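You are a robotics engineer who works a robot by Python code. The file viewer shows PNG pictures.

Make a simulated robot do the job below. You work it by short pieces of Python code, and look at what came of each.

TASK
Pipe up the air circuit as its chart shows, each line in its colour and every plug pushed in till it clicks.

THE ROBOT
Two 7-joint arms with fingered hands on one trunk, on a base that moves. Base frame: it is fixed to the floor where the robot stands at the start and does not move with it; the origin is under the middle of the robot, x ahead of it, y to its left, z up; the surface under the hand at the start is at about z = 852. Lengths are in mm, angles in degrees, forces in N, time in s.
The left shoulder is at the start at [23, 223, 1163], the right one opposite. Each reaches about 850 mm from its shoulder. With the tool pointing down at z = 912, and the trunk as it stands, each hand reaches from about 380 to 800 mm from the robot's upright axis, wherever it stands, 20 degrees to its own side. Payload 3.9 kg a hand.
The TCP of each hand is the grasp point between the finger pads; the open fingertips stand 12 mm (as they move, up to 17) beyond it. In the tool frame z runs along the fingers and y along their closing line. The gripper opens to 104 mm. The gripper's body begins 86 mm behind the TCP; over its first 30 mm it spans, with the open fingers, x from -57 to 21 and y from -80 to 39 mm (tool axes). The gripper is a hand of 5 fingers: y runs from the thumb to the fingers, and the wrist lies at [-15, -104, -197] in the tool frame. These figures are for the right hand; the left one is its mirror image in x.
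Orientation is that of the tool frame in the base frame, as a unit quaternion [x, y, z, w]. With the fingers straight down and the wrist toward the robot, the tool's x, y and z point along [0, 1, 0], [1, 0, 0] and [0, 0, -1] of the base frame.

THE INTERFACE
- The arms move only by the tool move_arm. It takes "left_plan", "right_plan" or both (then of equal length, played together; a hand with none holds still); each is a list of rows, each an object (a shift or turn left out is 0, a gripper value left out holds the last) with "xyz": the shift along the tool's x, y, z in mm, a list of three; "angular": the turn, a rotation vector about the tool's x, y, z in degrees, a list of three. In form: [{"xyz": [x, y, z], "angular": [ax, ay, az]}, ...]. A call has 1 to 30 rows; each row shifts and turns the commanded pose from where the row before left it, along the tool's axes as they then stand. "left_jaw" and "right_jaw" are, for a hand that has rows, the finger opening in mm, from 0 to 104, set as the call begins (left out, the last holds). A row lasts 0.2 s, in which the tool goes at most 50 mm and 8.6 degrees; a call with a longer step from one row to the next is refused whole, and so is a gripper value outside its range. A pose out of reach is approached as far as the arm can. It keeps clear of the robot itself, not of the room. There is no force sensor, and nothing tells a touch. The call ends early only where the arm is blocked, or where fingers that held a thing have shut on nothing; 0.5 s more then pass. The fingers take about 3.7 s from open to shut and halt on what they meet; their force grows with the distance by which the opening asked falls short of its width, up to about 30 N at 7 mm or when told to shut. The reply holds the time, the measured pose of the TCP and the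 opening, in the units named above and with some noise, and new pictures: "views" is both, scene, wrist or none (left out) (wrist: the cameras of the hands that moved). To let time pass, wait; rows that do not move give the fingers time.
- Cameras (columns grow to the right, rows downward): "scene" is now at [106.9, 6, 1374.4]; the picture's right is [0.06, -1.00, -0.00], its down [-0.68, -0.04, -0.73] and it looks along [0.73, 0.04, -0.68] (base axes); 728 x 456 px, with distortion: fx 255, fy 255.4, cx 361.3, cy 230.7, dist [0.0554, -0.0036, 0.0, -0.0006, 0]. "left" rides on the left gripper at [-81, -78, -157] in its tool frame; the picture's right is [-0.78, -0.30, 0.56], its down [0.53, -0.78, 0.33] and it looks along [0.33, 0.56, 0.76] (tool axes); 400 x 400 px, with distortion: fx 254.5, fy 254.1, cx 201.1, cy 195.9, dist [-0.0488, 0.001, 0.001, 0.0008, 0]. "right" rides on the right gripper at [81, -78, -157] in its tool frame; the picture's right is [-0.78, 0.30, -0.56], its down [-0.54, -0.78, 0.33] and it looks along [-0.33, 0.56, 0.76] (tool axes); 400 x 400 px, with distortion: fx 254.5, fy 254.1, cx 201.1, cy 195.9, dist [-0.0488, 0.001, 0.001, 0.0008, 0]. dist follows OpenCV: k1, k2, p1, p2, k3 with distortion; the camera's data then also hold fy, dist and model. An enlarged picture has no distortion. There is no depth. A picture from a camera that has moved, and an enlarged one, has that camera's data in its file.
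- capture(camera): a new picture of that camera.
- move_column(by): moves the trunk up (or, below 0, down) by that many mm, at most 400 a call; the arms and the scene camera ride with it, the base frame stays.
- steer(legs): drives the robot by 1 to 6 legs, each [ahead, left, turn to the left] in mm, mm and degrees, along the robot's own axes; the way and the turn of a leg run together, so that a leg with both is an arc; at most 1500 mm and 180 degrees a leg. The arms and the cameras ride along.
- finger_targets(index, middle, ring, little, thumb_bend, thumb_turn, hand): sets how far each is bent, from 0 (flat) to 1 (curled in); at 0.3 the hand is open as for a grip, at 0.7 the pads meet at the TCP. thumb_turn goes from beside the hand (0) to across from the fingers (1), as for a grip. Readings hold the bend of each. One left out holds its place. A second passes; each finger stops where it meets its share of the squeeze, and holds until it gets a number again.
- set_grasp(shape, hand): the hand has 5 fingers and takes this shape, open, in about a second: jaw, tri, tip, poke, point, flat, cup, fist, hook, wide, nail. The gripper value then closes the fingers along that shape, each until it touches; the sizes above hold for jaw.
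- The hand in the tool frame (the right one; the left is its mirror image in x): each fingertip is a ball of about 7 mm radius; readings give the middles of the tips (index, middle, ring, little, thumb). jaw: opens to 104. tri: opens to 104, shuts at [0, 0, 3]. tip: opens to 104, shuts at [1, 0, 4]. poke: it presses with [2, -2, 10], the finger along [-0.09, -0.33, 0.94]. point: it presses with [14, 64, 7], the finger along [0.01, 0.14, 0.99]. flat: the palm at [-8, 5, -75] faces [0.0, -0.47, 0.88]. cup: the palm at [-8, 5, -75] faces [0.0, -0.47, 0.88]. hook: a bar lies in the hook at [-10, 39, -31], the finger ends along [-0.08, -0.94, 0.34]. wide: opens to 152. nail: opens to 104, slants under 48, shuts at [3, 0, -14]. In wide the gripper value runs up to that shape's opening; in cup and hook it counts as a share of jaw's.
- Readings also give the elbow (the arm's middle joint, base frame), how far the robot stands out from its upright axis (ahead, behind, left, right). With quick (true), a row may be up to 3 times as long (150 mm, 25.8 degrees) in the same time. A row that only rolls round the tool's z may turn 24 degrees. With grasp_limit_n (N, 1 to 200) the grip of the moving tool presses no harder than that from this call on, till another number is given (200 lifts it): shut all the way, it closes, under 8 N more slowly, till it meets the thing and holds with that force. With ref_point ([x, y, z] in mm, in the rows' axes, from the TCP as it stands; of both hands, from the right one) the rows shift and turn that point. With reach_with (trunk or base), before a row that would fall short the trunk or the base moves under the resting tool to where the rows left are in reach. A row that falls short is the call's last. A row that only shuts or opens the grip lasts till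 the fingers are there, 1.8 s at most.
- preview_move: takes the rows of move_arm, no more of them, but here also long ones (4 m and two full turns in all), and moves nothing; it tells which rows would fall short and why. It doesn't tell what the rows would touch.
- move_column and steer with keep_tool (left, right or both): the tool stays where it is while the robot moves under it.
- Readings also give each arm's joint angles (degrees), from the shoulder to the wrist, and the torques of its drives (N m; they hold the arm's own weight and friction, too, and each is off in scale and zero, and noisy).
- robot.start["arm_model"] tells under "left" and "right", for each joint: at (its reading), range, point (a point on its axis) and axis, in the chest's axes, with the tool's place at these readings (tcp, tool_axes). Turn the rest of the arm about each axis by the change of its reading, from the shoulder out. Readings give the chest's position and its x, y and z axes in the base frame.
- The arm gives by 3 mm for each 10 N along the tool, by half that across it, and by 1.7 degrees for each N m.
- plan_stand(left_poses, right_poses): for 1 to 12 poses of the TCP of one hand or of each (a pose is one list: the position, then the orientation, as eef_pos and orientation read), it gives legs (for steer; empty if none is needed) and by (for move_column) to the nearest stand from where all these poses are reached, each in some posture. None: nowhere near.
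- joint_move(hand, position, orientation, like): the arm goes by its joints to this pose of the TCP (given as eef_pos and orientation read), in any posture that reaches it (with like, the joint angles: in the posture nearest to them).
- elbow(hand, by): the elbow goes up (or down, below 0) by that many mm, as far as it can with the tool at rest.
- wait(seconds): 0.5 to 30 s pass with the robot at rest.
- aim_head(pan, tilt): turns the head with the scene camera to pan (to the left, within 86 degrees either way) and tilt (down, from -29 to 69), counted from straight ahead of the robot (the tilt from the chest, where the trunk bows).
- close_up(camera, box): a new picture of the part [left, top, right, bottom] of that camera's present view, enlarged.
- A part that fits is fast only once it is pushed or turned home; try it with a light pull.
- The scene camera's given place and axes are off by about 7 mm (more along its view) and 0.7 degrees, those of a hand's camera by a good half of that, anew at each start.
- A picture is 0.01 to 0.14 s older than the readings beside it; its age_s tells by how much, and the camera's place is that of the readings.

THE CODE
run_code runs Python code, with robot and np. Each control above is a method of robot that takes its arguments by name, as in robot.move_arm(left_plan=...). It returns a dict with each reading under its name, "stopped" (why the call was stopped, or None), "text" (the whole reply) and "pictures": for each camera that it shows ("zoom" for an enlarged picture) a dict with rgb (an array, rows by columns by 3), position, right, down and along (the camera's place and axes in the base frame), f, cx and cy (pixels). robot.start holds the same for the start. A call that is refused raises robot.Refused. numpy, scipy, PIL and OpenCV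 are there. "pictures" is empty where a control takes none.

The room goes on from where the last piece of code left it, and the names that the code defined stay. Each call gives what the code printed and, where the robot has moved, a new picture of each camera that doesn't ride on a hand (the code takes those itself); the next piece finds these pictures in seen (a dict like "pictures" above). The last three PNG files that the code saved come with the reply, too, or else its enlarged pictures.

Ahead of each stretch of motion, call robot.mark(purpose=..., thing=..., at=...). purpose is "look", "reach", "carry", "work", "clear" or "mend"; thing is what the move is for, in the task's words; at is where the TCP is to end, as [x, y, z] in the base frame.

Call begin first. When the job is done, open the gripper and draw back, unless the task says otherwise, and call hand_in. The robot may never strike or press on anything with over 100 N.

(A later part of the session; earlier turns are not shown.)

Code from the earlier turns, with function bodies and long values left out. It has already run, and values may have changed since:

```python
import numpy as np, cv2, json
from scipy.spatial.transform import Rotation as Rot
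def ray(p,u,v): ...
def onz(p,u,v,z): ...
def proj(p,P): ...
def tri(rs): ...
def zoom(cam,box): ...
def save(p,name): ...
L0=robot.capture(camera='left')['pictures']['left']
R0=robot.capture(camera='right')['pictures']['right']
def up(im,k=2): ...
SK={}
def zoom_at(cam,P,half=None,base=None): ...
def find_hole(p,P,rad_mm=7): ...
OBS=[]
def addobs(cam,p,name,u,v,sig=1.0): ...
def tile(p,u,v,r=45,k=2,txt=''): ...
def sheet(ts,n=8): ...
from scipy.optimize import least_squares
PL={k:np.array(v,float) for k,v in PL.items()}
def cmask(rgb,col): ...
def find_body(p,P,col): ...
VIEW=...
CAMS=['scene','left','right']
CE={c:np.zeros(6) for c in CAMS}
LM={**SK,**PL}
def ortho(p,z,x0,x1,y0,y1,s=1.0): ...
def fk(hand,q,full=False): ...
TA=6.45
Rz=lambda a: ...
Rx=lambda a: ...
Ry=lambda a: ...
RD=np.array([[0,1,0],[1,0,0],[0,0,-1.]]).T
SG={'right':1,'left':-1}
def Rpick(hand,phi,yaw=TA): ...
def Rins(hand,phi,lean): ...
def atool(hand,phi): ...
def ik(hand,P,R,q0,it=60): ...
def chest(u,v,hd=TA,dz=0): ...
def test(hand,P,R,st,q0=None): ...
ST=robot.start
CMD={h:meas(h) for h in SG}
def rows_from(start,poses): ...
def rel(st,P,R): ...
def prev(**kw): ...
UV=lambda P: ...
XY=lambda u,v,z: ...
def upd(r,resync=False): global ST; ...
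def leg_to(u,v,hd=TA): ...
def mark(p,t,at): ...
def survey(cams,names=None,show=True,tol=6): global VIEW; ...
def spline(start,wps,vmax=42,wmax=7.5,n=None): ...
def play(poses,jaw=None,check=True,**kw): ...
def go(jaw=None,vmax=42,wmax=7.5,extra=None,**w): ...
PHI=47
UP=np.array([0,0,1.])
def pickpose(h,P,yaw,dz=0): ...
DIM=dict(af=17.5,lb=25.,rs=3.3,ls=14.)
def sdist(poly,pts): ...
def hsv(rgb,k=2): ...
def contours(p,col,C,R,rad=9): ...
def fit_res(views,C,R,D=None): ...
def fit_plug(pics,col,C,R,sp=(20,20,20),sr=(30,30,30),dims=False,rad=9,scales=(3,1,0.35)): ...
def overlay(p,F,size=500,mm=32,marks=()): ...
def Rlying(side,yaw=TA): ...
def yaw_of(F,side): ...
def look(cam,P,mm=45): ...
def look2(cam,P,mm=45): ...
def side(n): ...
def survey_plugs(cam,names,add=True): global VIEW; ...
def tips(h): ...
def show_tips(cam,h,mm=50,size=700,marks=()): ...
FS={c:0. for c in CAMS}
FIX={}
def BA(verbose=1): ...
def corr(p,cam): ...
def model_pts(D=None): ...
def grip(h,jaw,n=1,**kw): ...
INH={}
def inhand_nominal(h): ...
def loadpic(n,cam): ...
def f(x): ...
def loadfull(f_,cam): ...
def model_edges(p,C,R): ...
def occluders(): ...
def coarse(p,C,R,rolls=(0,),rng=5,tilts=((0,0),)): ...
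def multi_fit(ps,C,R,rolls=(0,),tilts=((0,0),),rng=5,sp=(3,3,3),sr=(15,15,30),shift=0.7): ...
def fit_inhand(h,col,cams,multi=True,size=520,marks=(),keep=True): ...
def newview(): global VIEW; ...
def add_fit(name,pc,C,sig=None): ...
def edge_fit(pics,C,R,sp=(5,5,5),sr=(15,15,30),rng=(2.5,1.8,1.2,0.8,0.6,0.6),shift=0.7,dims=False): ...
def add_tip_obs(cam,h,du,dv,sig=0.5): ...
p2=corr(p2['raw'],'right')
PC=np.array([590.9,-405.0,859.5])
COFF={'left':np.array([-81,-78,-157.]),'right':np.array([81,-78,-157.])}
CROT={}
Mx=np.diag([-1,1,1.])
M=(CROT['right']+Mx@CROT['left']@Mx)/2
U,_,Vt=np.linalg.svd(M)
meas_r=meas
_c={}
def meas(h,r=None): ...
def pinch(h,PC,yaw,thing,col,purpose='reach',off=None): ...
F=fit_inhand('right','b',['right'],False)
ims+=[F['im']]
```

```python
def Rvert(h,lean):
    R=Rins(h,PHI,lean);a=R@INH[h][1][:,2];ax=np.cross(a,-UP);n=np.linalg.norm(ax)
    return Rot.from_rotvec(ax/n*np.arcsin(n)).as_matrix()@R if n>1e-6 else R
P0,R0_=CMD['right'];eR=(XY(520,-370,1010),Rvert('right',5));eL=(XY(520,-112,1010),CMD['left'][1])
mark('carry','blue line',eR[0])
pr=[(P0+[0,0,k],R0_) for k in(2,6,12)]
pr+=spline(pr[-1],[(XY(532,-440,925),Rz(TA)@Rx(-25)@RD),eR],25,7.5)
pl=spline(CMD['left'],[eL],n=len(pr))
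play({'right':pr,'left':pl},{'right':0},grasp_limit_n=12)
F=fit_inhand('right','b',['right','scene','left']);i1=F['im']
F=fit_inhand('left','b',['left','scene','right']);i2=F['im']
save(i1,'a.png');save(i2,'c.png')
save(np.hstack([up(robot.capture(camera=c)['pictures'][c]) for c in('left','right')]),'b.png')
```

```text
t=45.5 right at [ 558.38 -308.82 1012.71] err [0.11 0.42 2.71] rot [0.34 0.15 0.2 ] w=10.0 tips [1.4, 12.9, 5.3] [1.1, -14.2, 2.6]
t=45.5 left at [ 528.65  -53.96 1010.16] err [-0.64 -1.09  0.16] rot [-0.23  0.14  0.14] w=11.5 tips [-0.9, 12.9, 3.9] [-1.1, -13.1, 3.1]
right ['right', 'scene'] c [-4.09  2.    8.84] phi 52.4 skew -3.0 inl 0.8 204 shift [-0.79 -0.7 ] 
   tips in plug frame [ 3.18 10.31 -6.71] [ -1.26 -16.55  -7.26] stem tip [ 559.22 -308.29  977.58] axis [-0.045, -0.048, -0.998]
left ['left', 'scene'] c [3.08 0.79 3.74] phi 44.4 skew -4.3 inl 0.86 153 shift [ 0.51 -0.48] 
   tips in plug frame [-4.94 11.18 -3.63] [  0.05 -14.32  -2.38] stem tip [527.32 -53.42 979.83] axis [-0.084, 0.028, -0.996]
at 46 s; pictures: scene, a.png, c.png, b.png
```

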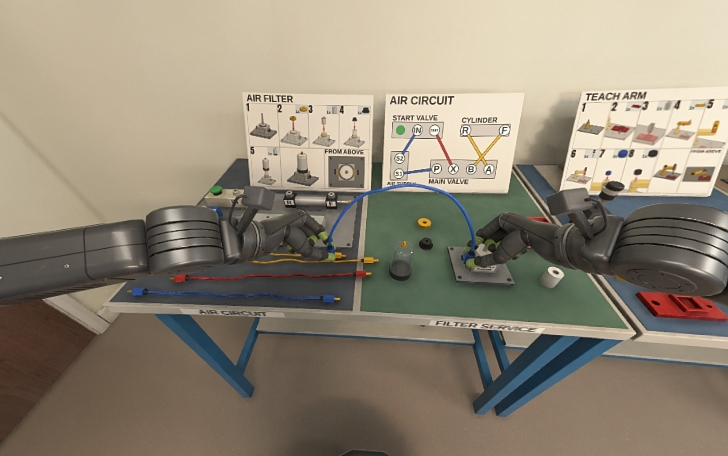

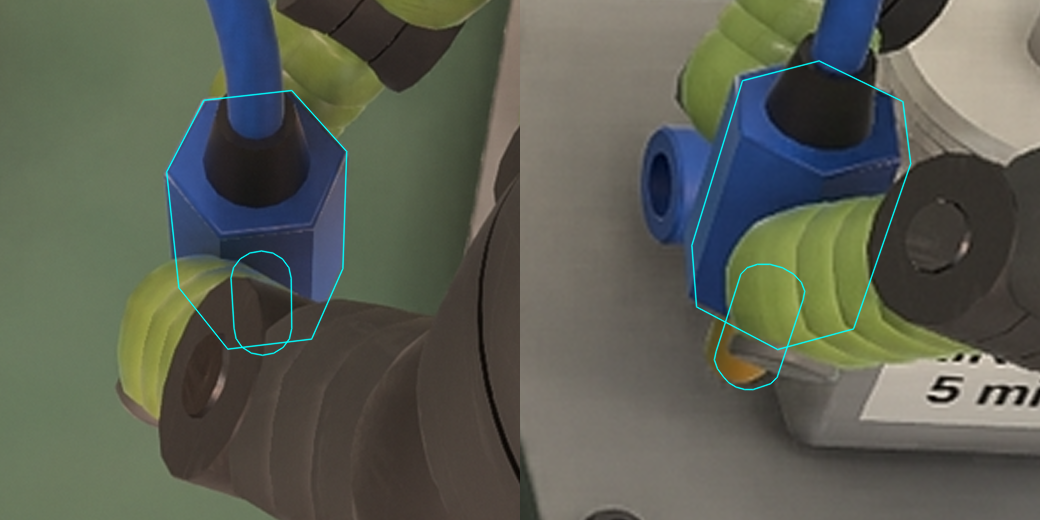

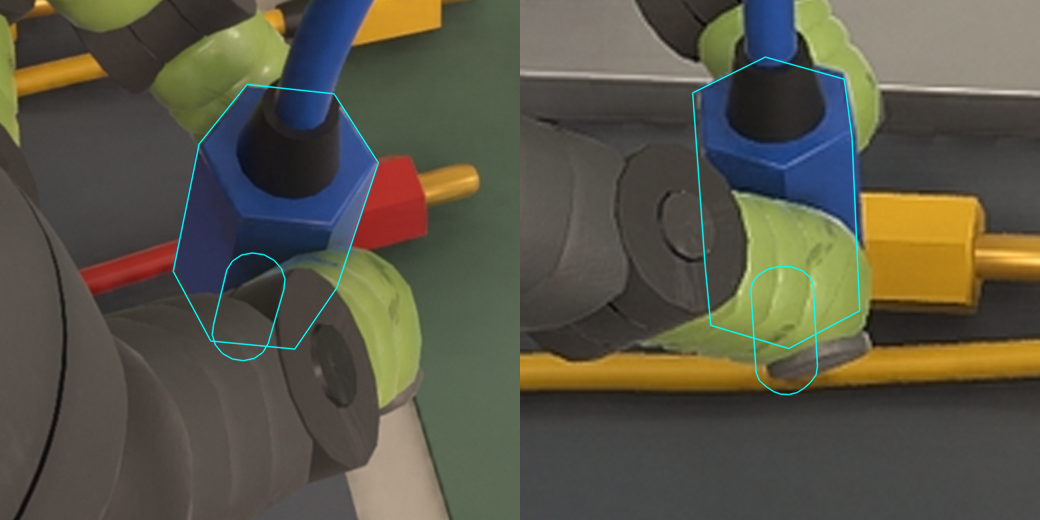

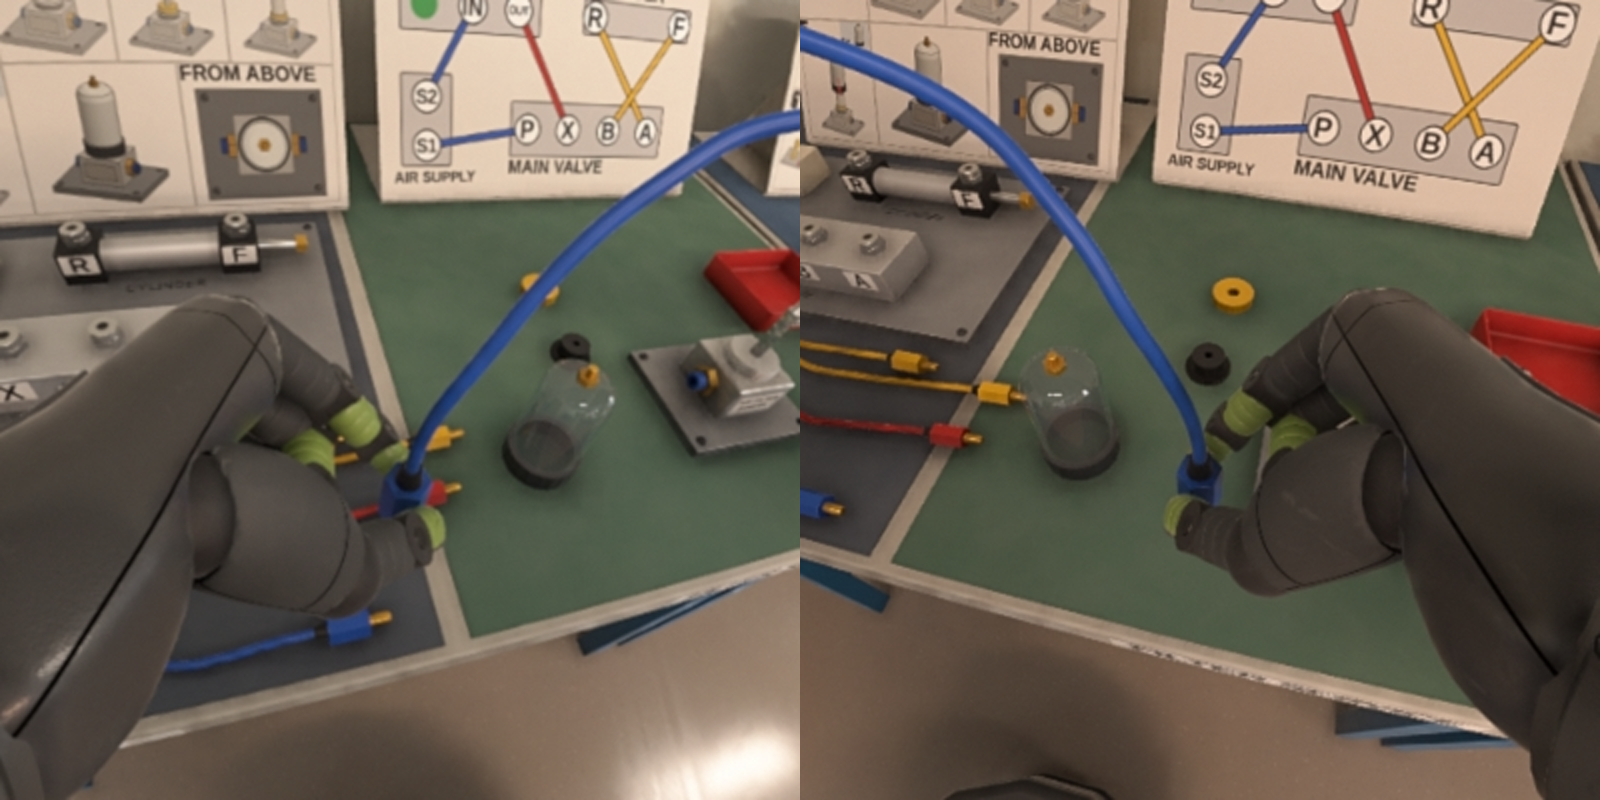

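```python
lg=leg_to(145,125);print(lg)
mark('carry','blue line',XY(580,213,1010))
r=upd(robot.steer(legs=[lg]))
def resync(hs=SG):
    for h in hs:
        a,b=meas(h),meas_r(h);CMD[h]=((a[0]+b[0])/2,Rot.from_matrix([a[1],b[1]]).mean().as_matrix())
resync()
print(ST['robot x, y, heading'],UV(np.r_[ST['robot x, y, heading'][:2],0]),[UV(CMD[h][0]) for h in SG],ST['left_gripper_width'],ST['right_gripper_width'])
save(np.hstack([up(robot.capture(camera=c)['pictures'][c]) for c in('left','right')]),'b.png')
survey(CAMS,list(SK),tol=8)
```

```text
[56.947755075668084, 324.9483456242415, -0.04999999999999982]
[132.1, 133.0, 6.5] [146.2  117.32   0.  ] [array([ 576.27,  -46.24, 1011.82]), array([ 574.98,  209.24, 1009.53])] 11.2 11.0
at 49 s; pictures: scene, b.png, survey.png
```

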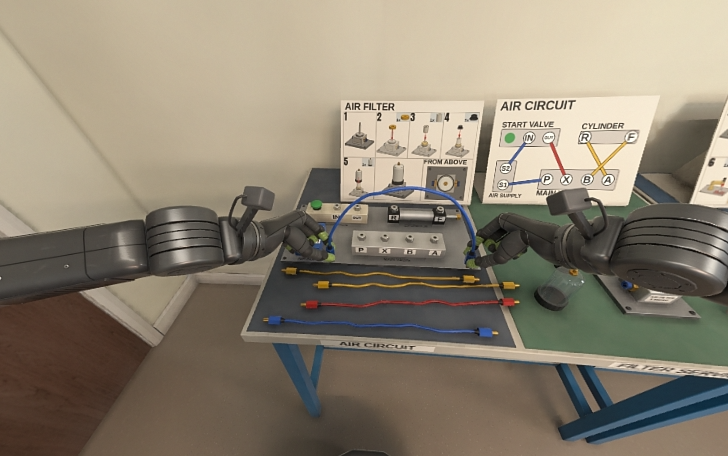

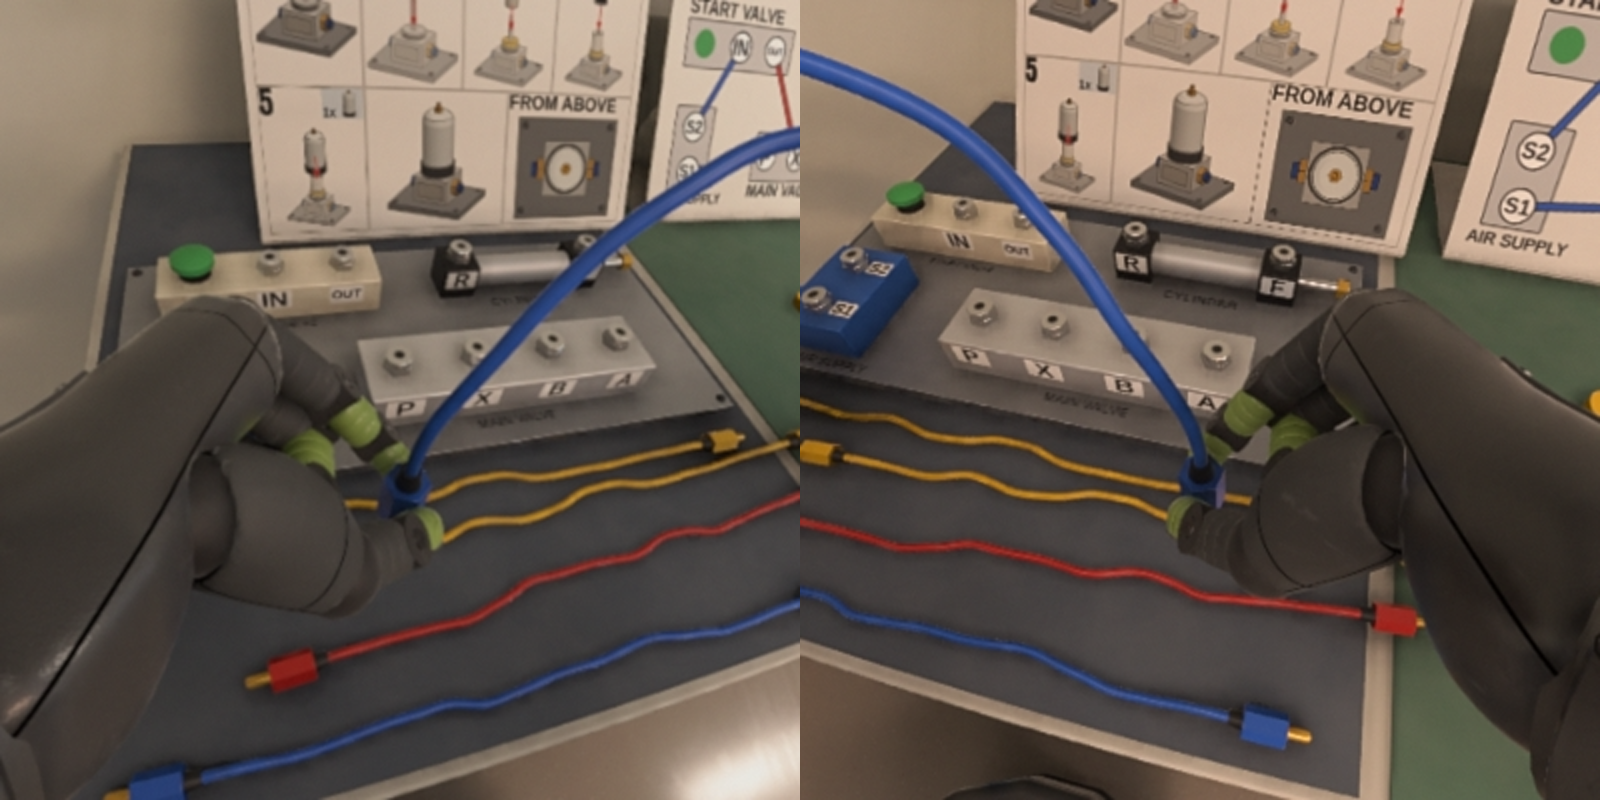

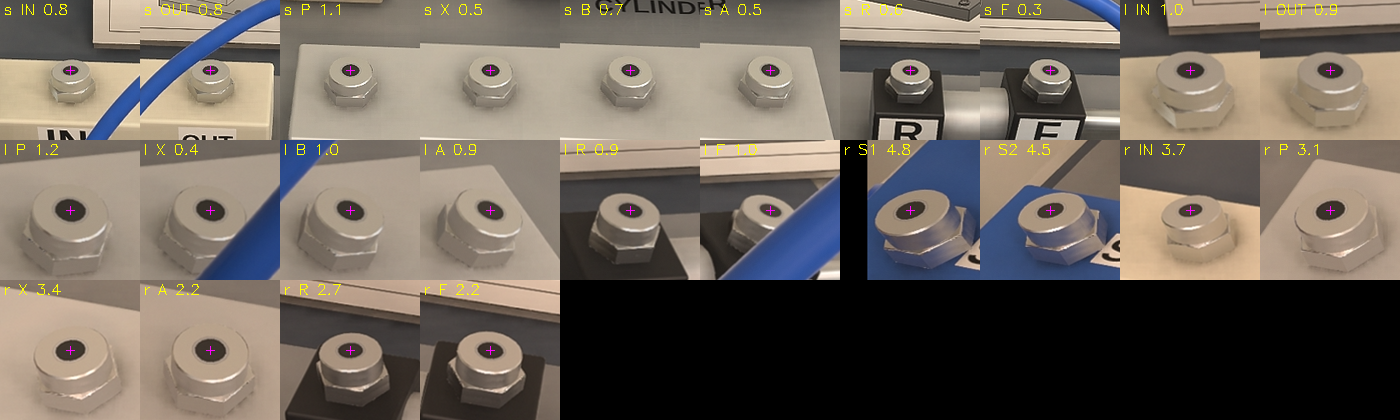

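```python
import inspect
def BA(verbose=1):
    names=sorted({o['name'] for o in OBS});views=sorted({o['view'] for o in OBS})
    ni={n:i for i,n in enumerate(names)};vi={n:i for i,n in enumerate(views)}
    ci=np.array([CAMS.index(o['cam']) for o in OBS]);li=np.array([ni[o['name']] for o in OBS]);wi=np.array([vi[o['view']] for o in OBS])
    O=np.array([o['o'] for o in OBS]);RR=np.array([o['R'] for o in OBS]);XYo=np.array([o['xy'] for o in OBS]);sg=np.array([o['sig'] for o in OBS])*0.0005
    n=len(names)
    def f(x,raw=False):
        ce=x[:18].reshape(3,6);fs=x[18:21];P=x[21:21+3*n].reshape(-1,3);ve=x[21+3*n:].reshape(-1,6)
        e=ce[ci]+ve[wi]
        c=np.einsum('nji,nj->ni',RR,P[li]-O)-e[:,:3];c=Rot.from_rotvec(-np.radians(e[:,3:])).apply(c)
        r=(c[:,:2]/c[:,2:]*(1+fs[ci,None]/100)-XYo)
        if raw: return r*c[:,2:]
        res=[(r/sg[:,None]).ravel(),ce[0]/[4,4,10,.45,.45,.45],ce[1]/[2.2,2.2,5,.3,.3,.3],ce[2]/[2.2,2.2,5,.3,.3,.3],fs/1.0,(ve/[.7,.7,.7,.08,.08,.08]).ravel()]
        p=lambda k:P[ni[k]];ex=[]
        for g in [list(SK),list(PL)]:
            m=np.mean([p(k)[2] for k in g]);ex+=[(p(k)[2]-m)/0.2 for k in g]
        ex.append((m-859.7)/0.7)
        ex+=list((p('P')-2*p('X')+p('B'))/.1)+list((p('X')-2*p('B')+p('A'))/.1)
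        return np.concatenate(res+[ex])
    x0=np.concatenate([np.concatenate([CE[c] for c in CAMS]),[FS[c] for c in CAMS],np.concatenate([LM[k] for k in names]),np.zeros(6*len(views))])
    s=least_squares(f,x0,loss='soft_l1',f_scale=2.5)
    sd=np.sqrt(np.diag(np.linalg.inv(s.jac.T@s.jac)))
    for i,c in enumerate(CAMS): CE[c]=s.x[6*i:6*i+6];FS[c]=s.x[18+i]
    for k in names: LM[k]=s.x[21+3*ni[k]:24+3*ni[k]]
    r=f(s.x,True)
    if verbose:
        print('cost',round(s.cost,1),'n',len(OBS),'rms mm',np.sqrt((r**2).mean()).round(2),'max',np.abs(r).max().round(2))
        for i,c in enumerate(CAMS): print(c,CE[c],sd[6*i:6*i+6],'f%',round(FS[c],2),round(sd[18+i],2))
    if verbose>1:
        for k in names: print(k,LM[k],UV(LM[k])[:2])
    return r
BA(2)
F=fit_inhand('right','b',['right','scene']);i1=F['im']
F=fit_inhand('left','b',['left','scene']);i2=F['im']
save(np.vstack([i1,i2]),'c.png')
TIPL=DIM['lb']/2+DIM['ls']
def over(h,P,lean,dz,R=None):
    R=Rvert(h,lean) if R is None else R;c,r=INH[h];return (np.array(P)+dz*UP-R@(c+r[:,2]*TIPL),R)
eL=over('left',LM['S2'],0,14);eR=over('right',XY(655,85,925),0,0)
mark('carry','blue plug to S2',eL[0])
go(left=[(eL[0]+XY(-25,-10,35),eL[1]),eL],right=[eR],vmax=30)
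save(np.hstack([up(robot.capture(camera=c)['pictures'][c]) for c in('left','right')]),'b.png')
F=fit_inhand('left','b',['left','scene','right'],marks=[LM['S2']]);save(F['im'],'a.png')
```

```text
cost 77.9 n 110 rms mm 0.2 max 0.68
scene [-0.99  1.66 22.79 -0.15 -0.45 -0.02] [1.22 1.62 3.56 0.11 0.1  0.08] f% -0.73 0.47
left [ 1.06 -1.19  7.67  0.46 -0.12  0.15] [0.85 1.48 1.62 0.09 0.09 0.08] f% 0.13 0.31
right [-1.04  2.97  2.05  0.2  -0.03 -0.37] [1.03 1.57 2.16 0.1  0.11 0.09] f% -0.04 0.38
A [728.29  57.45 906.82] [730.14 -24.73]
B [721.32 119.45 906.76] [730.17  37.66]
F [851.85  38.18 906.61] [850.75 -57.75]
IN [818.04 335.47 906.68] [850.54 241.45]
OUT [824.81 275.6  906.71] [850.55 181.2 ]
P [707.45 242.17 906.6 ] [730.18 161.17]
R [836.91 168.85 906.69] [850.58  73.77]
S1 [674.02 376.65 906.72] [712.07 298.55]
S2 [723.89 382.36 906.7 ] [762.26 298.62]
X [714.36 181.45 906.68] [730.22 100.05]
b1L [472.96 385.94 860.04] [513.32 330.36]
b1R [521.5  -39.9  859.97] [513.72 -98.23]
b2L [ 540.28 -122.35  860.06] [ 523.11 -182.26]
b2R [ 611.83 -544.44  860.06] [ 546.8  -609.73]
rL [520.04 321.12 860.06] [552.82 260.67]
rR [601.   -99.75 860.04] [ 585.99 -166.63]
y1L [600.12 401.11 860.08] [641.38 331.15]
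y1R [648.74 -25.74 860.07] [641.75 -98.45]
y2L [573.73 311.06 860.09] [605.04 244.64]
y2R [ 646.41 -111.64  860.15] [ 629.77 -183.55]
right ['right', 'scene'] c [-5.03  0.83  5.65] phi 51.6 skew -0.5 inl 0.88 191 shift [0.27 0.1 ] 
   tips in plug frame [ 3.91 11.83 -5.1 ] [  0.21 -14.43  -3.67] stem tip [579.4   17.63 979.68] axis [-0.001, -0.062, -0.998]
left ['left', 'scene'] c [3.47 1.68 3.35] phi 43.9 skew -2.6 inl 0.86 147 shift [ 0.65 -0.46] 
   tips in plug frame [-4.88 10.52 -3.27] [ -0.96 -15.19  -2.8 ] stem tip [547.83 274.2  979.51] axis [-0.056, 0.042, -0.998]
t=52.1 left at [721.44 381.99 951.17] err [-0.56 -0.17  0.58] rot [ 0.19 -0.08  0.02] w=11.2 tips [-0.9, 12.9, 3.9] [-1.1, -13.1, 3.1]
t=52.1 right at [640.07 157.76 956.75] err [-0.3  -0.61 -0.94] rot [ 0.07  0.04 -0.36] w=10.0 tips [-0.2, 13.0, 3.4] [0.6, -12.7, 1.5]
left ['left', 'scene', 'right'] c [2.63 1.77 3.03] phi 45.3 skew -1.1 inl 0.83 352 shift [-0.21 -0.58  1.33 -0.21] 
   tips in plug frame [-4.68 10.53 -2.07] [ -0.53 -15.15  -2.29] stem tip [724.2  381.39 921.68] axis [0.031, -0.019, -0.999]
at 52 s; pictures: scene, c.png, b.png, a.png
```

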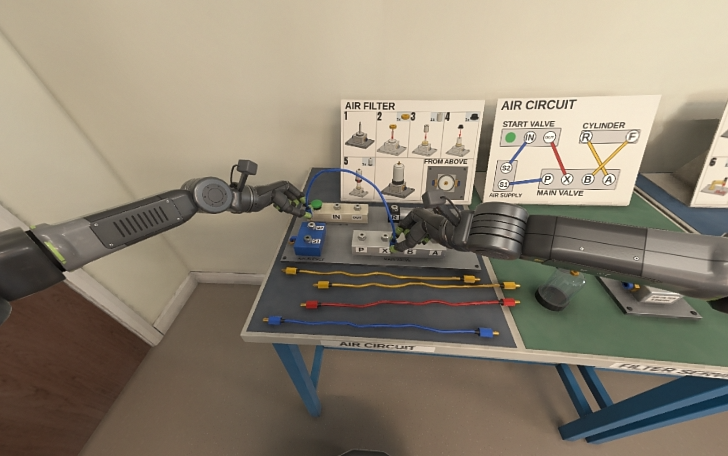

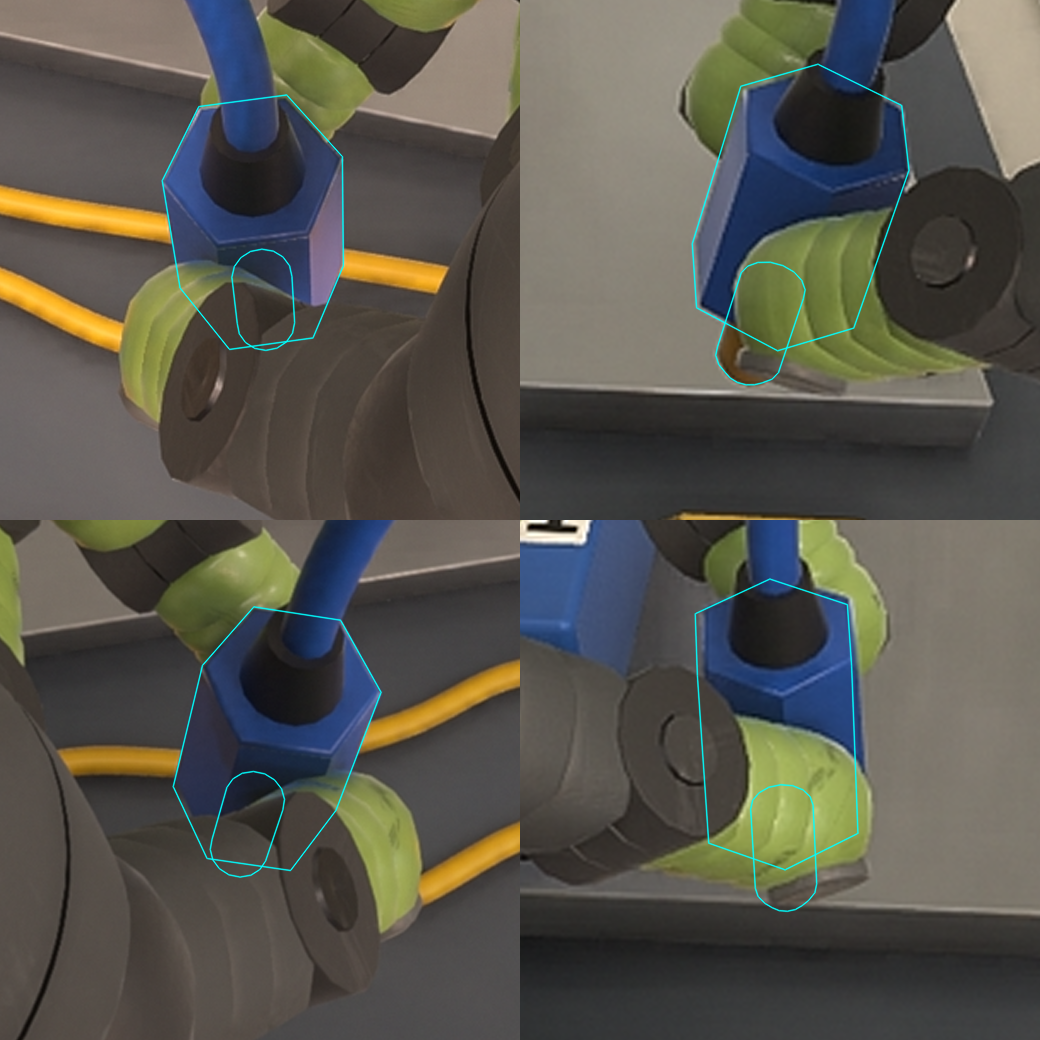

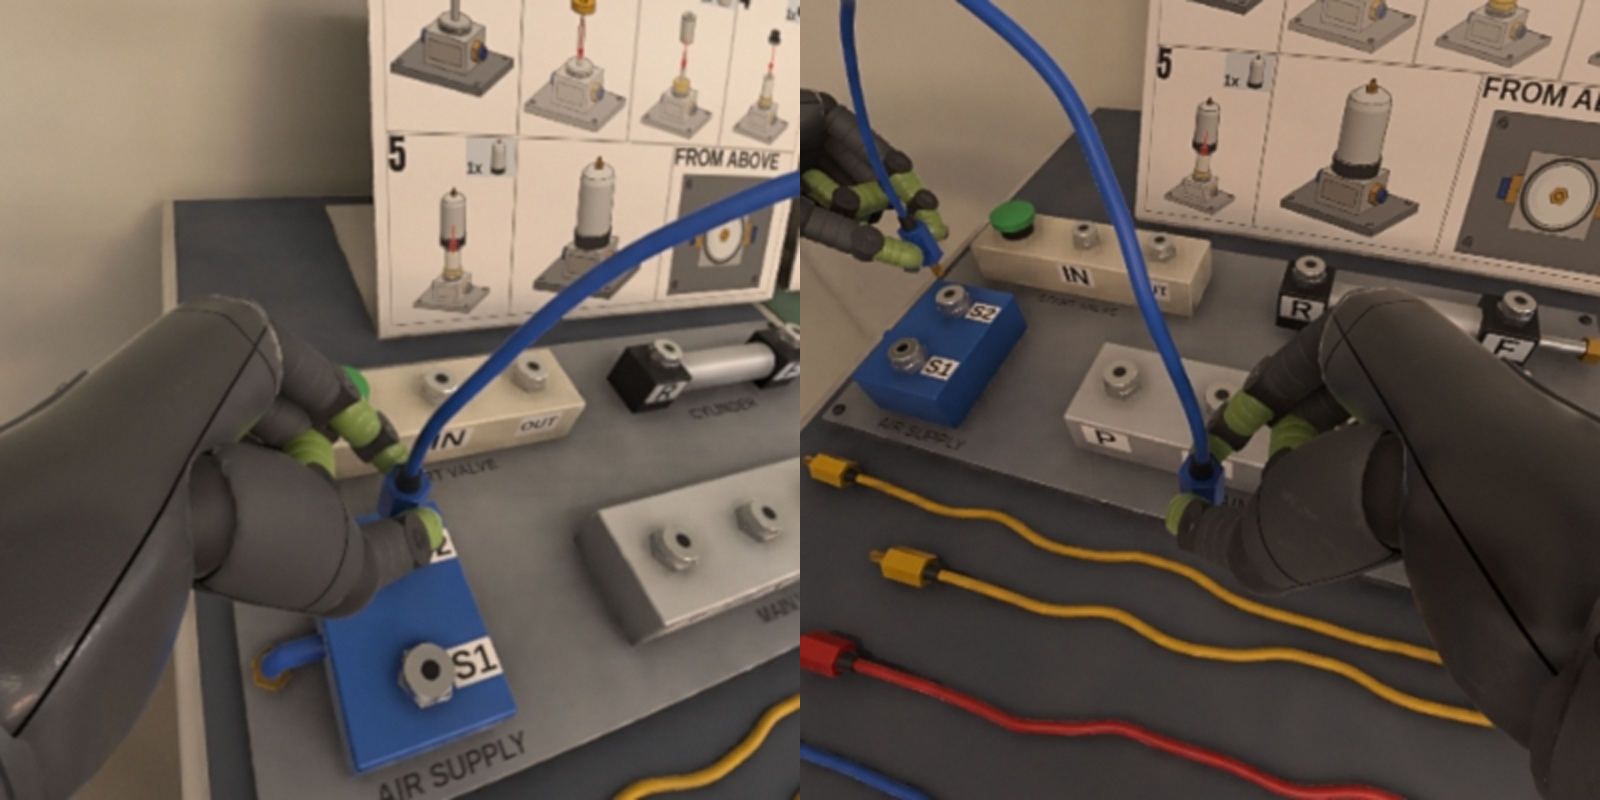

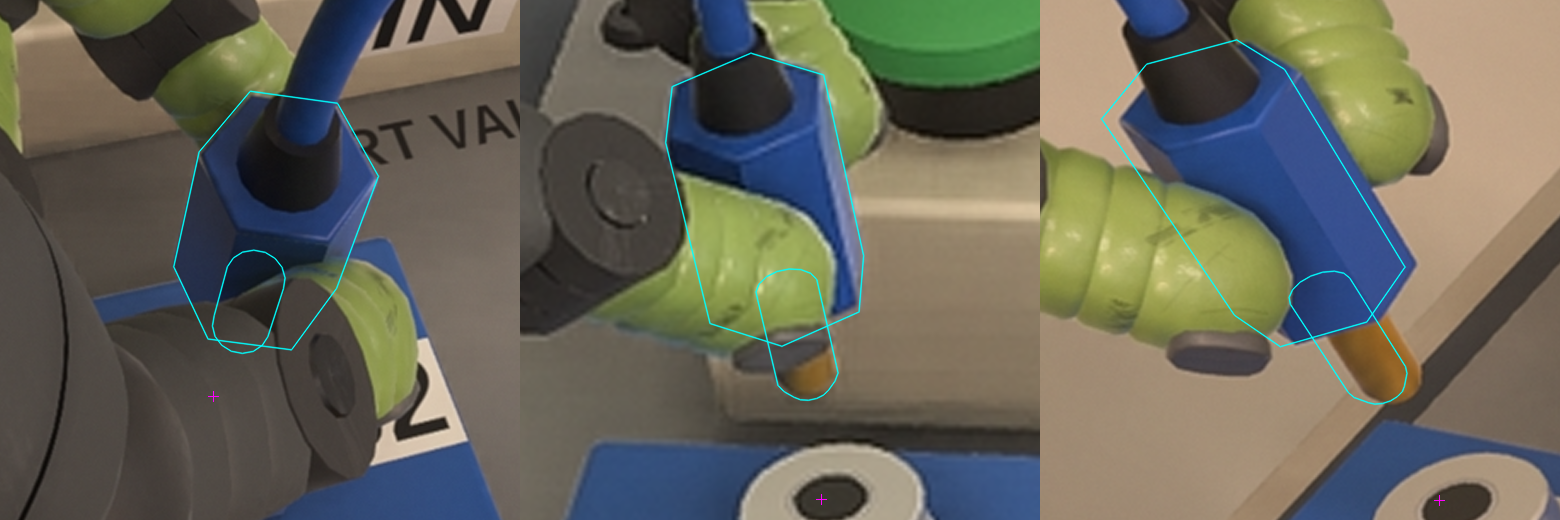

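```python
USED=set();_pc={}
def apply_dx(p,x):
    q=dict(p);Rm=np.stack([p['right'],p['down'],p['along']],1);q['position']=p['position']+x[:3];q['right'],q['down'],q['along']=(Rot.from_rotvec(x[3:],degrees=True).as_matrix()@Rm).T;return q
def posefix(cam,target,record=False):
    key=(cam,ST['time'])
    if key in _pc: return _pc[key]
    base=corr(robot.capture(camera=cam)['pictures'][cam],cam);M=[]
    for n in SK:
        if n in USED: continue
        P=LM[n];dist=np.linalg.norm(P-base['position'])
        if (P-base['position'])@base['along']<0.5*dist: continue
        p=zoom_at(cam,P,base=base,half=None if cam=='scene' else max(34,254*30/dist))
        if p is None: continue
        pc=corr(p,cam);s=p['f']/((P-p['position'])@p['along']);b=find_hole(pc,P,5)
        if b and b[0]>45 and 0.62<b[3]<1.7 and np.linalg.norm(np.array(b[1:3])-proj(pc,P)[0])<5*s: M.append((n,pc,s,np.array(b[1:3])))
    def f(x,raw=False):
        r=[(proj(apply_dx(pc,x),LM[n])[0]-m)/s for n,pc,s,m in M]
        if raw: return r
        return np.concatenate([e/(0.08+np.linalg.norm(LM[m[0]]-LM[target])/500) for e,m in zip(r,M)]+[x[:3]/1.3,x[3:]/0.12])
    x=least_squares(f,np.zeros(6),loss='soft_l1',f_scale=2).x
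    print('  ',cam,'fix',x,{m[0]:round(float(np.linalg.norm(e)),2) for m,e in zip(M,f(x,True))})
    if record:
        newview()
        for (n,pc,s,m),e in zip(M,f(x,True)):
            if np.linalg.norm(e)<0.8: addobs(cam,pc['raw'],n,*m,max(1,300/np.linalg.norm(LM[n]-base['position'])))
    _pc[key]=(x,len(M));return _pc[key]
OTH={'left':'right','right':'left'}
def gauge(h,target,cams=None,record=False,multi=False,shift=0.35,size=560):
    cams=cams or [OTH[h],'scene',h]
    P,R=meas(h);c,r=INH[h];C=P+R@c;ps=[]
    for cam in cams:
        p=look(cam,C+R@r[:,2]*10,36)
        if p is None: continue
        x,n=posefix(cam,target,record);p=apply_dx(p,x);p['occ']=occluders();ps.append(p)
    ps.sort(key=lambda p:p['cam']!=h)
    F=multi_fit(ps,C,R@r,(0,10,-10,20,-20,30) if multi else (0,),[(i,j) for i in(0,-8,8) for j in(0,-8,8)] if multi else((0,0),),rng=4,shift=1)
    ps.sort(key=lambda p:cams.index(p['cam']))
    F=edge_fit(ps,F['C'],F['R'],rng=(2,1.5,1,.7,.6),shift=shift)
    tip=F['C']+F['R'][:,2]*TIPL;F['tip']=tip;F['off']=tip-LM[target];F['ps']=ps
    INH[h]=(R.T@(F['C']-P),R.T@F['R'])
    a=UV(F['R'][:,2])
    print(f"{h}->{target}: tip off (u,v,z) {UV(F['off'])} tilt {np.degrees(a[:2])} inl {F['inl']:.2f} shift {F['shift']} c {INH[h][0]}")
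    F['im']=np.hstack([overlay(p,F,size,mm=30,marks=[LM[target]]) for p in ps]);return F
G=gauge('left','S2',record=True);save(G['im'],'a.png')
```

```text
right fix [ 0.    1.66  0.46 -0.02 -0.03  0.1 ] {'S1': 0.03, 'S2': 0.01, 'IN': 0.06, 'OUT': 0.11, 'P': 0.41, 'X': 0.46, 'R': 0.16, 'F': 0.29}
   scene fix [-0.86  0.21  0.55  0.04  0.    0.01] {'S1': 0.1, 'S2': 0.02, 'IN': 0.03, 'OUT': 0.04, 'P': 0.26, 'X': 0.67, 'R': 0.08}
   left fix [ 1.06  1.32 -0.35 -0.   -0.01 -0.01] {'S1': 0.04, 'IN': 0.1, 'OUT': 0.06, 'P': 0.27, 'X': 0.48, 'R': 0.08}
left->S2: tip off (u,v,z) [ 1.03  0.16 15.49] tilt [ 1.62 -1.41] inl 0.78 shift [-0.13 -0.07 -0.11 -0.16] c [3.46 2.62 2.14]
at 52 s; pictures: a.png
```

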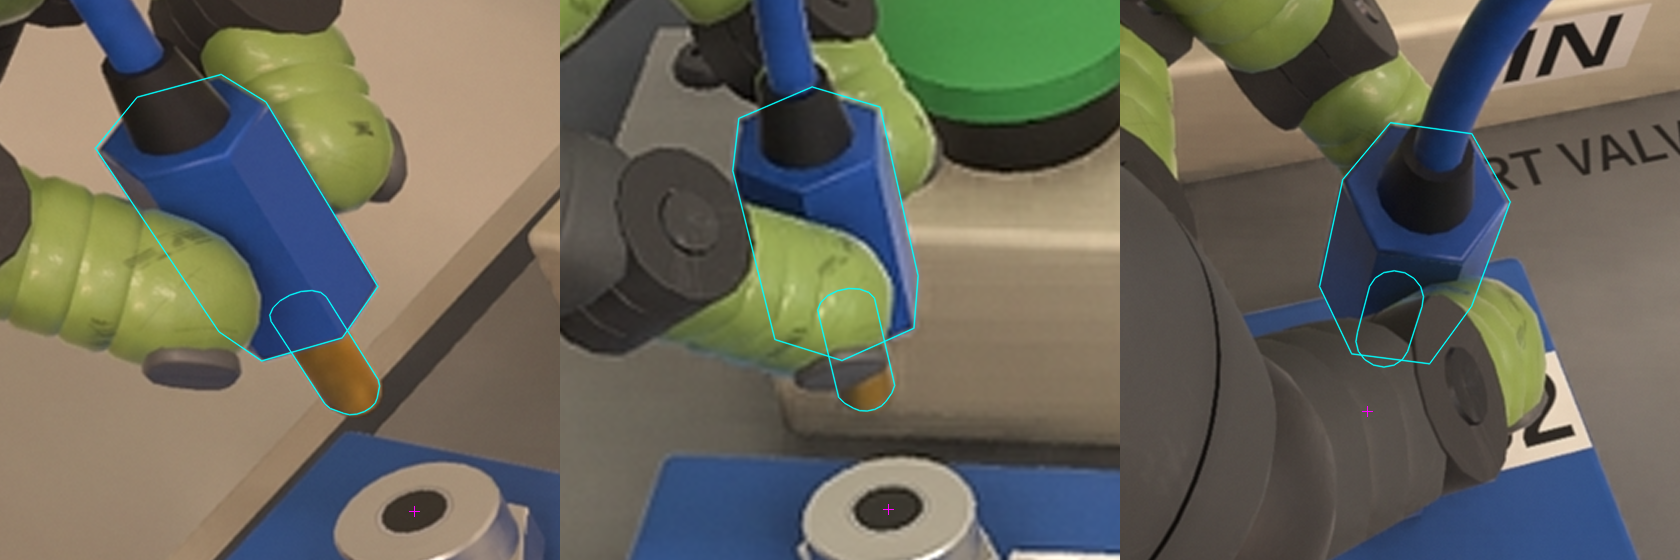

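```python
def aligned(h,G,target,dz,rot=True):
    P,R=CMD[h];a=G['R'][:,2];ax=np.cross(a,-UP);n=np.linalg.norm(ax);Q=Rot.from_rotvec(ax/n*np.arcsin(n)*rot).as_matrix()
    c,r=INH[h];t=R@(c+r[:,2]*TIPL)
    return (P+t-Q@t-G['off']+dz*UP,Q@R)
e=aligned('left',G,'S2',2.0)
mark('carry','blue plug to S2',e[0])
go(left=[e],vmax=8)
G=gauge('left','S2');save(G['im'],'a.png')
```

```text
t=53.2 left at [722.12 380.3  939.73] err [ 0.23 -0.97  2.56] rot [-0.22 -0.18  0.01] w=11.2 tips [-0.9, 12.9, 3.9] [-0.1, -12.7, 2.8]
   right fix [ 0.06  1.65  0.29  0.02 -0.04  0.09] {'S1': 0.21, 'S2': 0.05, 'IN': 0.23, 'OUT': 0.16, 'P': 0.42, 'X': 0.49, 'R': 0.17, 'F': 0.39}
   scene fix [-0.16  0.71 -0.16 -0.09 -0.01  0.06] {'S1': 0.65, 'S2': 0.15, 'IN': 0.45, 'OUT': 0.31, 'P': 0.47, 'X': 0.55, 'R': 0.05}
   left fix [ 0.81  2.08 -1.19  0.01  0.03  0.02] {'S1': 0.04, 'IN': 0.18, 'OUT': 0.08, 'P': 0.25, 'X': 0.54, 'R': 0.13}
left->S2: tip off (u,v,z) [ 0.78 -0.36  3.04] tilt [ 0.46 -0.52] inl 0.78 shift [ 0.05  0.39 -0.25 -0.06] c [4.67 2.48 2.25]
at 53 s; pictures: scene, a.png
```

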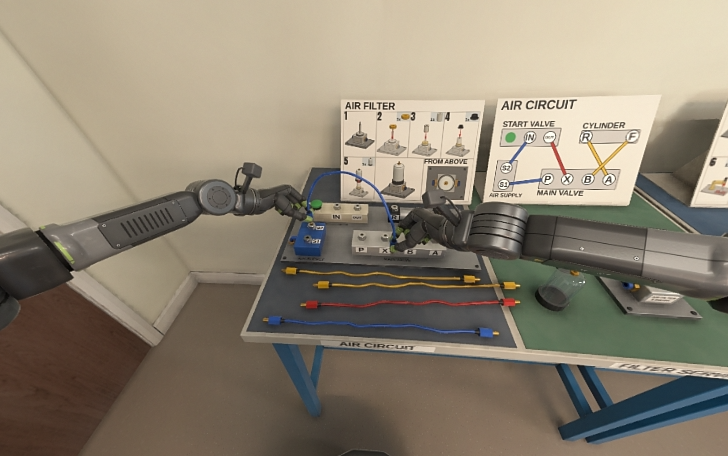

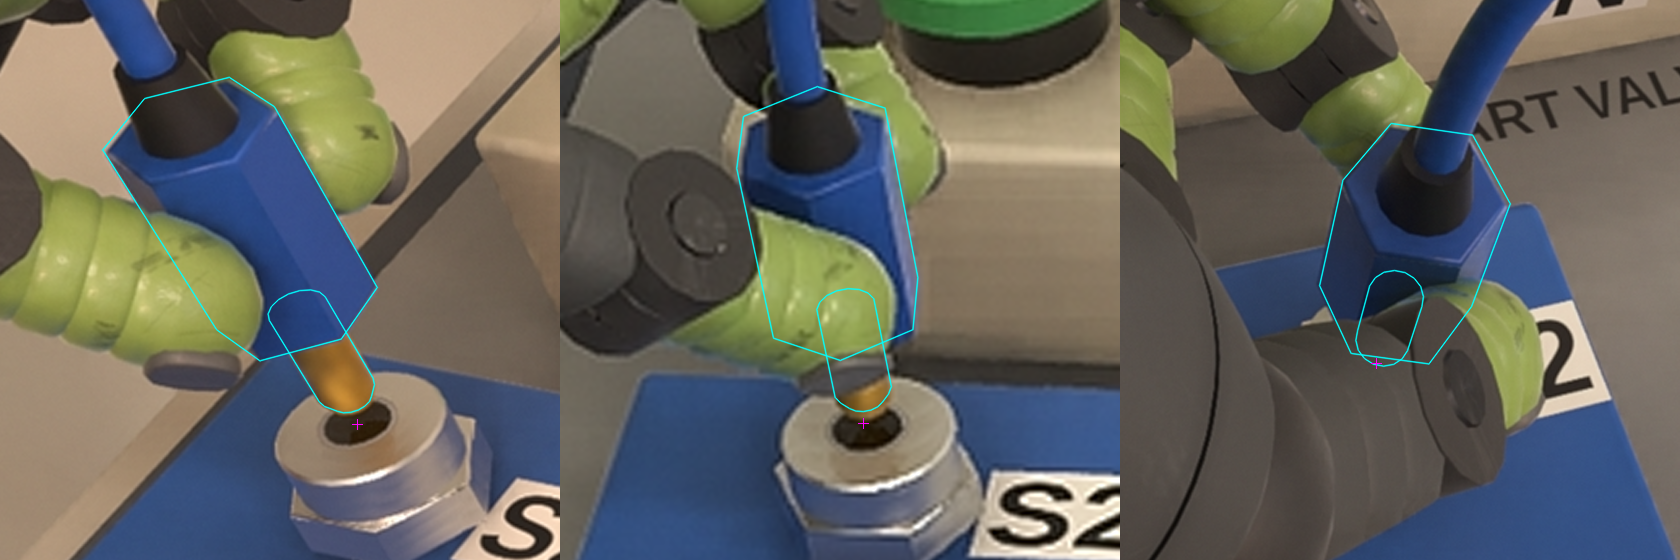

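```python
G['off']=G['off']*[.8,.8,1]
e1=aligned('left',G,'S2',1.0,0);e=aligned('left',G,'S2',-15.0,0)
USED.add('S2')
mark('work','blue plug into S2',e[0])
go(left=[e1,e],vmax=4)
G=gauge('left','S2');save(G['im'],'a.png');print(ST['left_joint torques'])
```

```text
t=55.0 left at [722.5  379.96 925.87] err [ 1.26 -1.52  6.73] rot [-0.43 -0.56  0.12] w=11.4 tips [-0.9, 12.9, 3.9] [-2.0, -12.0, 2.6]
   right fix [ 0.05  1.7   0.38 -0.02 -0.02  0.1 ] {'S1': 0.04, 'IN': 0.11, 'OUT': 0.13, 'P': 0.38, 'X': 0.47, 'R': 0.24, 'F': 0.32}
   scene fix [-0.8   0.33  0.7   0.03  0.01  0.01] {'S1': 0.07, 'IN': 0.09, 'OUT': 0.02, 'P': 0.21, 'X': 0.67, 'R': 0.04}
   left fix [ 0.58  2.34 -0.43  0.03 -0.03 -0.01] {'S1': 0.03, 'IN': 0.07, 'OUT': 0.06, 'P': 0.13, 'R': 0.33}
left->S2: tip off (u,v,z) [-0.09 -0.11 -8.2 ] tilt [-2.18  0.75] inl 0.73 shift [-0.16 -0.23  0.04 -0.07] c [2.89 2.47 0.36]
[13.65, 4.03, 5.14, 0.59, -0.74, -0.37, -0.17]
at 55 s; pictures: scene, a.png
```

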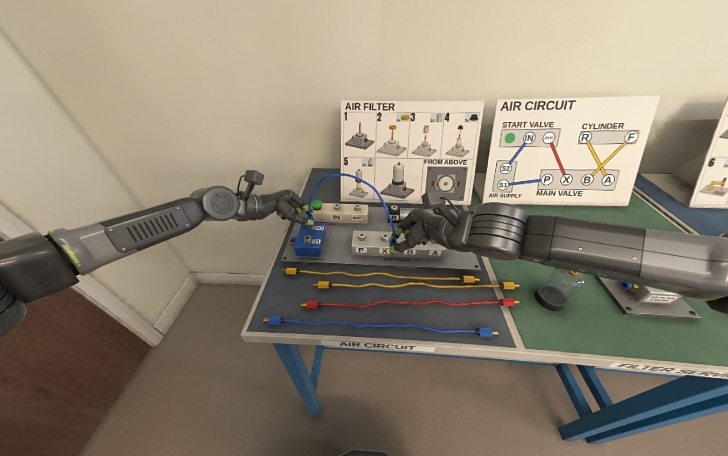

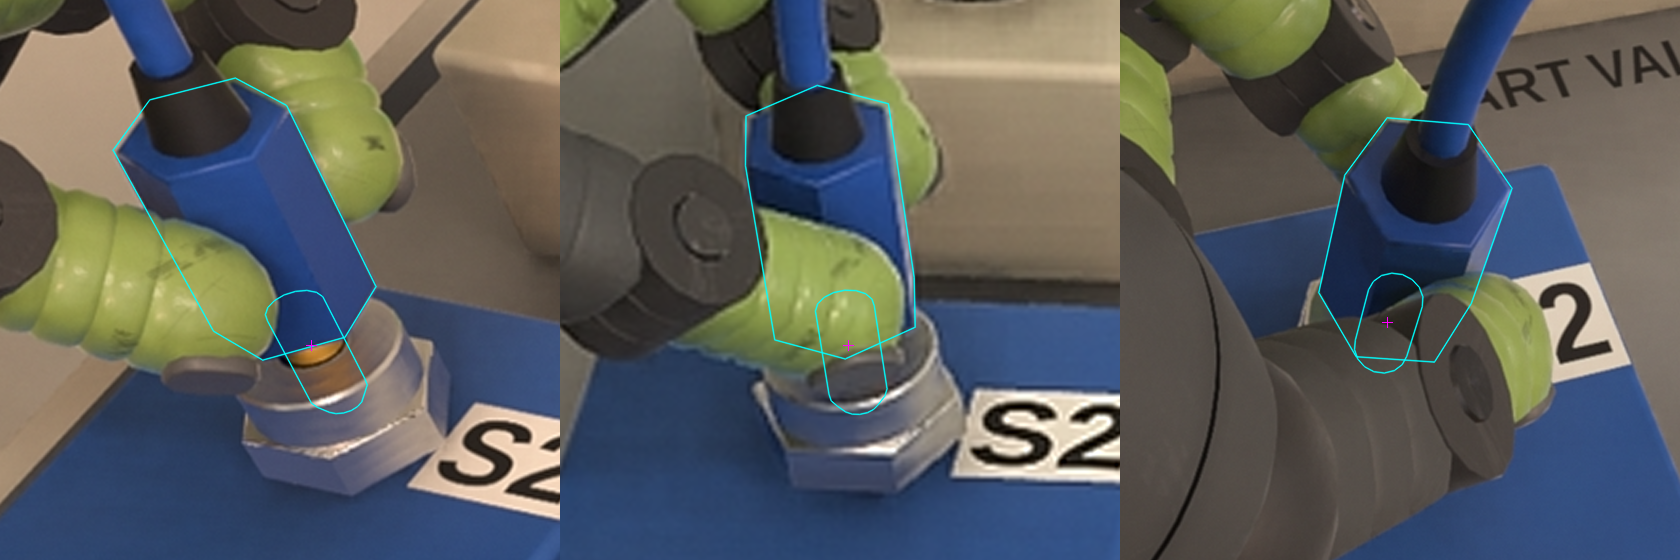

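```python
def force(h,t0):
    q=ST[h+'_joint angles'];p,Rt,pts,axs=fk(h,q,True);C=np.array(ST['chest axes']).T
    J=np.cross(axs,p-pts)@C.T;d=np.array(ST[h+'_joint torques'])-t0;w=np.array([1,1,1,1.5,4,4,8.])
    return -np.linalg.lstsq(J*w[:,None],d*w,rcond=None)[0]
t0=np.array(ST['left_joint torques'])
e=(CMD['left'][0]+XY(-0.6,0.3,-5),CMD['left'][1])
mark('work','blue plug into S2',e[0])
go(left=[e],vmax=2.5,jaw={'left':0},extra=dict(grasp_limit_n=16))
G=gauge('left','S2');save(G['im'],'a.png');print(ST['left_joint torques'],force('left',t0))
```

```text
t=56.4 left at [722.08 381.78 923.15] err [1.47 0.07 9.02] rot [-0.56 -0.67  0.18] w=11.4 tips [-1.5, 12.1, 3.8] [-2.9, -12.8, 3.5]
   right fix [ 0.1   1.69  0.36 -0.01 -0.03  0.09] {'S1': 0.05, 'IN': 0.1, 'OUT': 0.1, 'P': 0.4, 'X': 0.49, 'R': 0.23, 'F': 0.32}
   scene fix [-0.76  0.31  0.68  0.03  0.02  0.  ] {'S1': 0.07, 'IN': 0.08, 'OUT': 0.05, 'P': 0.2, 'X': 0.65, 'R': 0.05}
   left fix [ 0.92  0.71 -2.37  0.05  0.02 -0.04] {'S1': 0.05, 'IN': 0.09, 'OUT': 0.11, 'P': 0.11, 'R': 0.23}
left->S2: tip off (u,v,z) [ -0.11  -0.11 -12.75] tilt [-1.03  0.18] inl 0.71 shift [-0.18 -0.34 -0.01 -0.05] c [3.05 2.09 2.76]
[13.4, 3.7, 4.75, -0.12, -0.9, -0.3, -0.17] [-0.  0.  0.]
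at 56 s; pictures: scene, a.png
```

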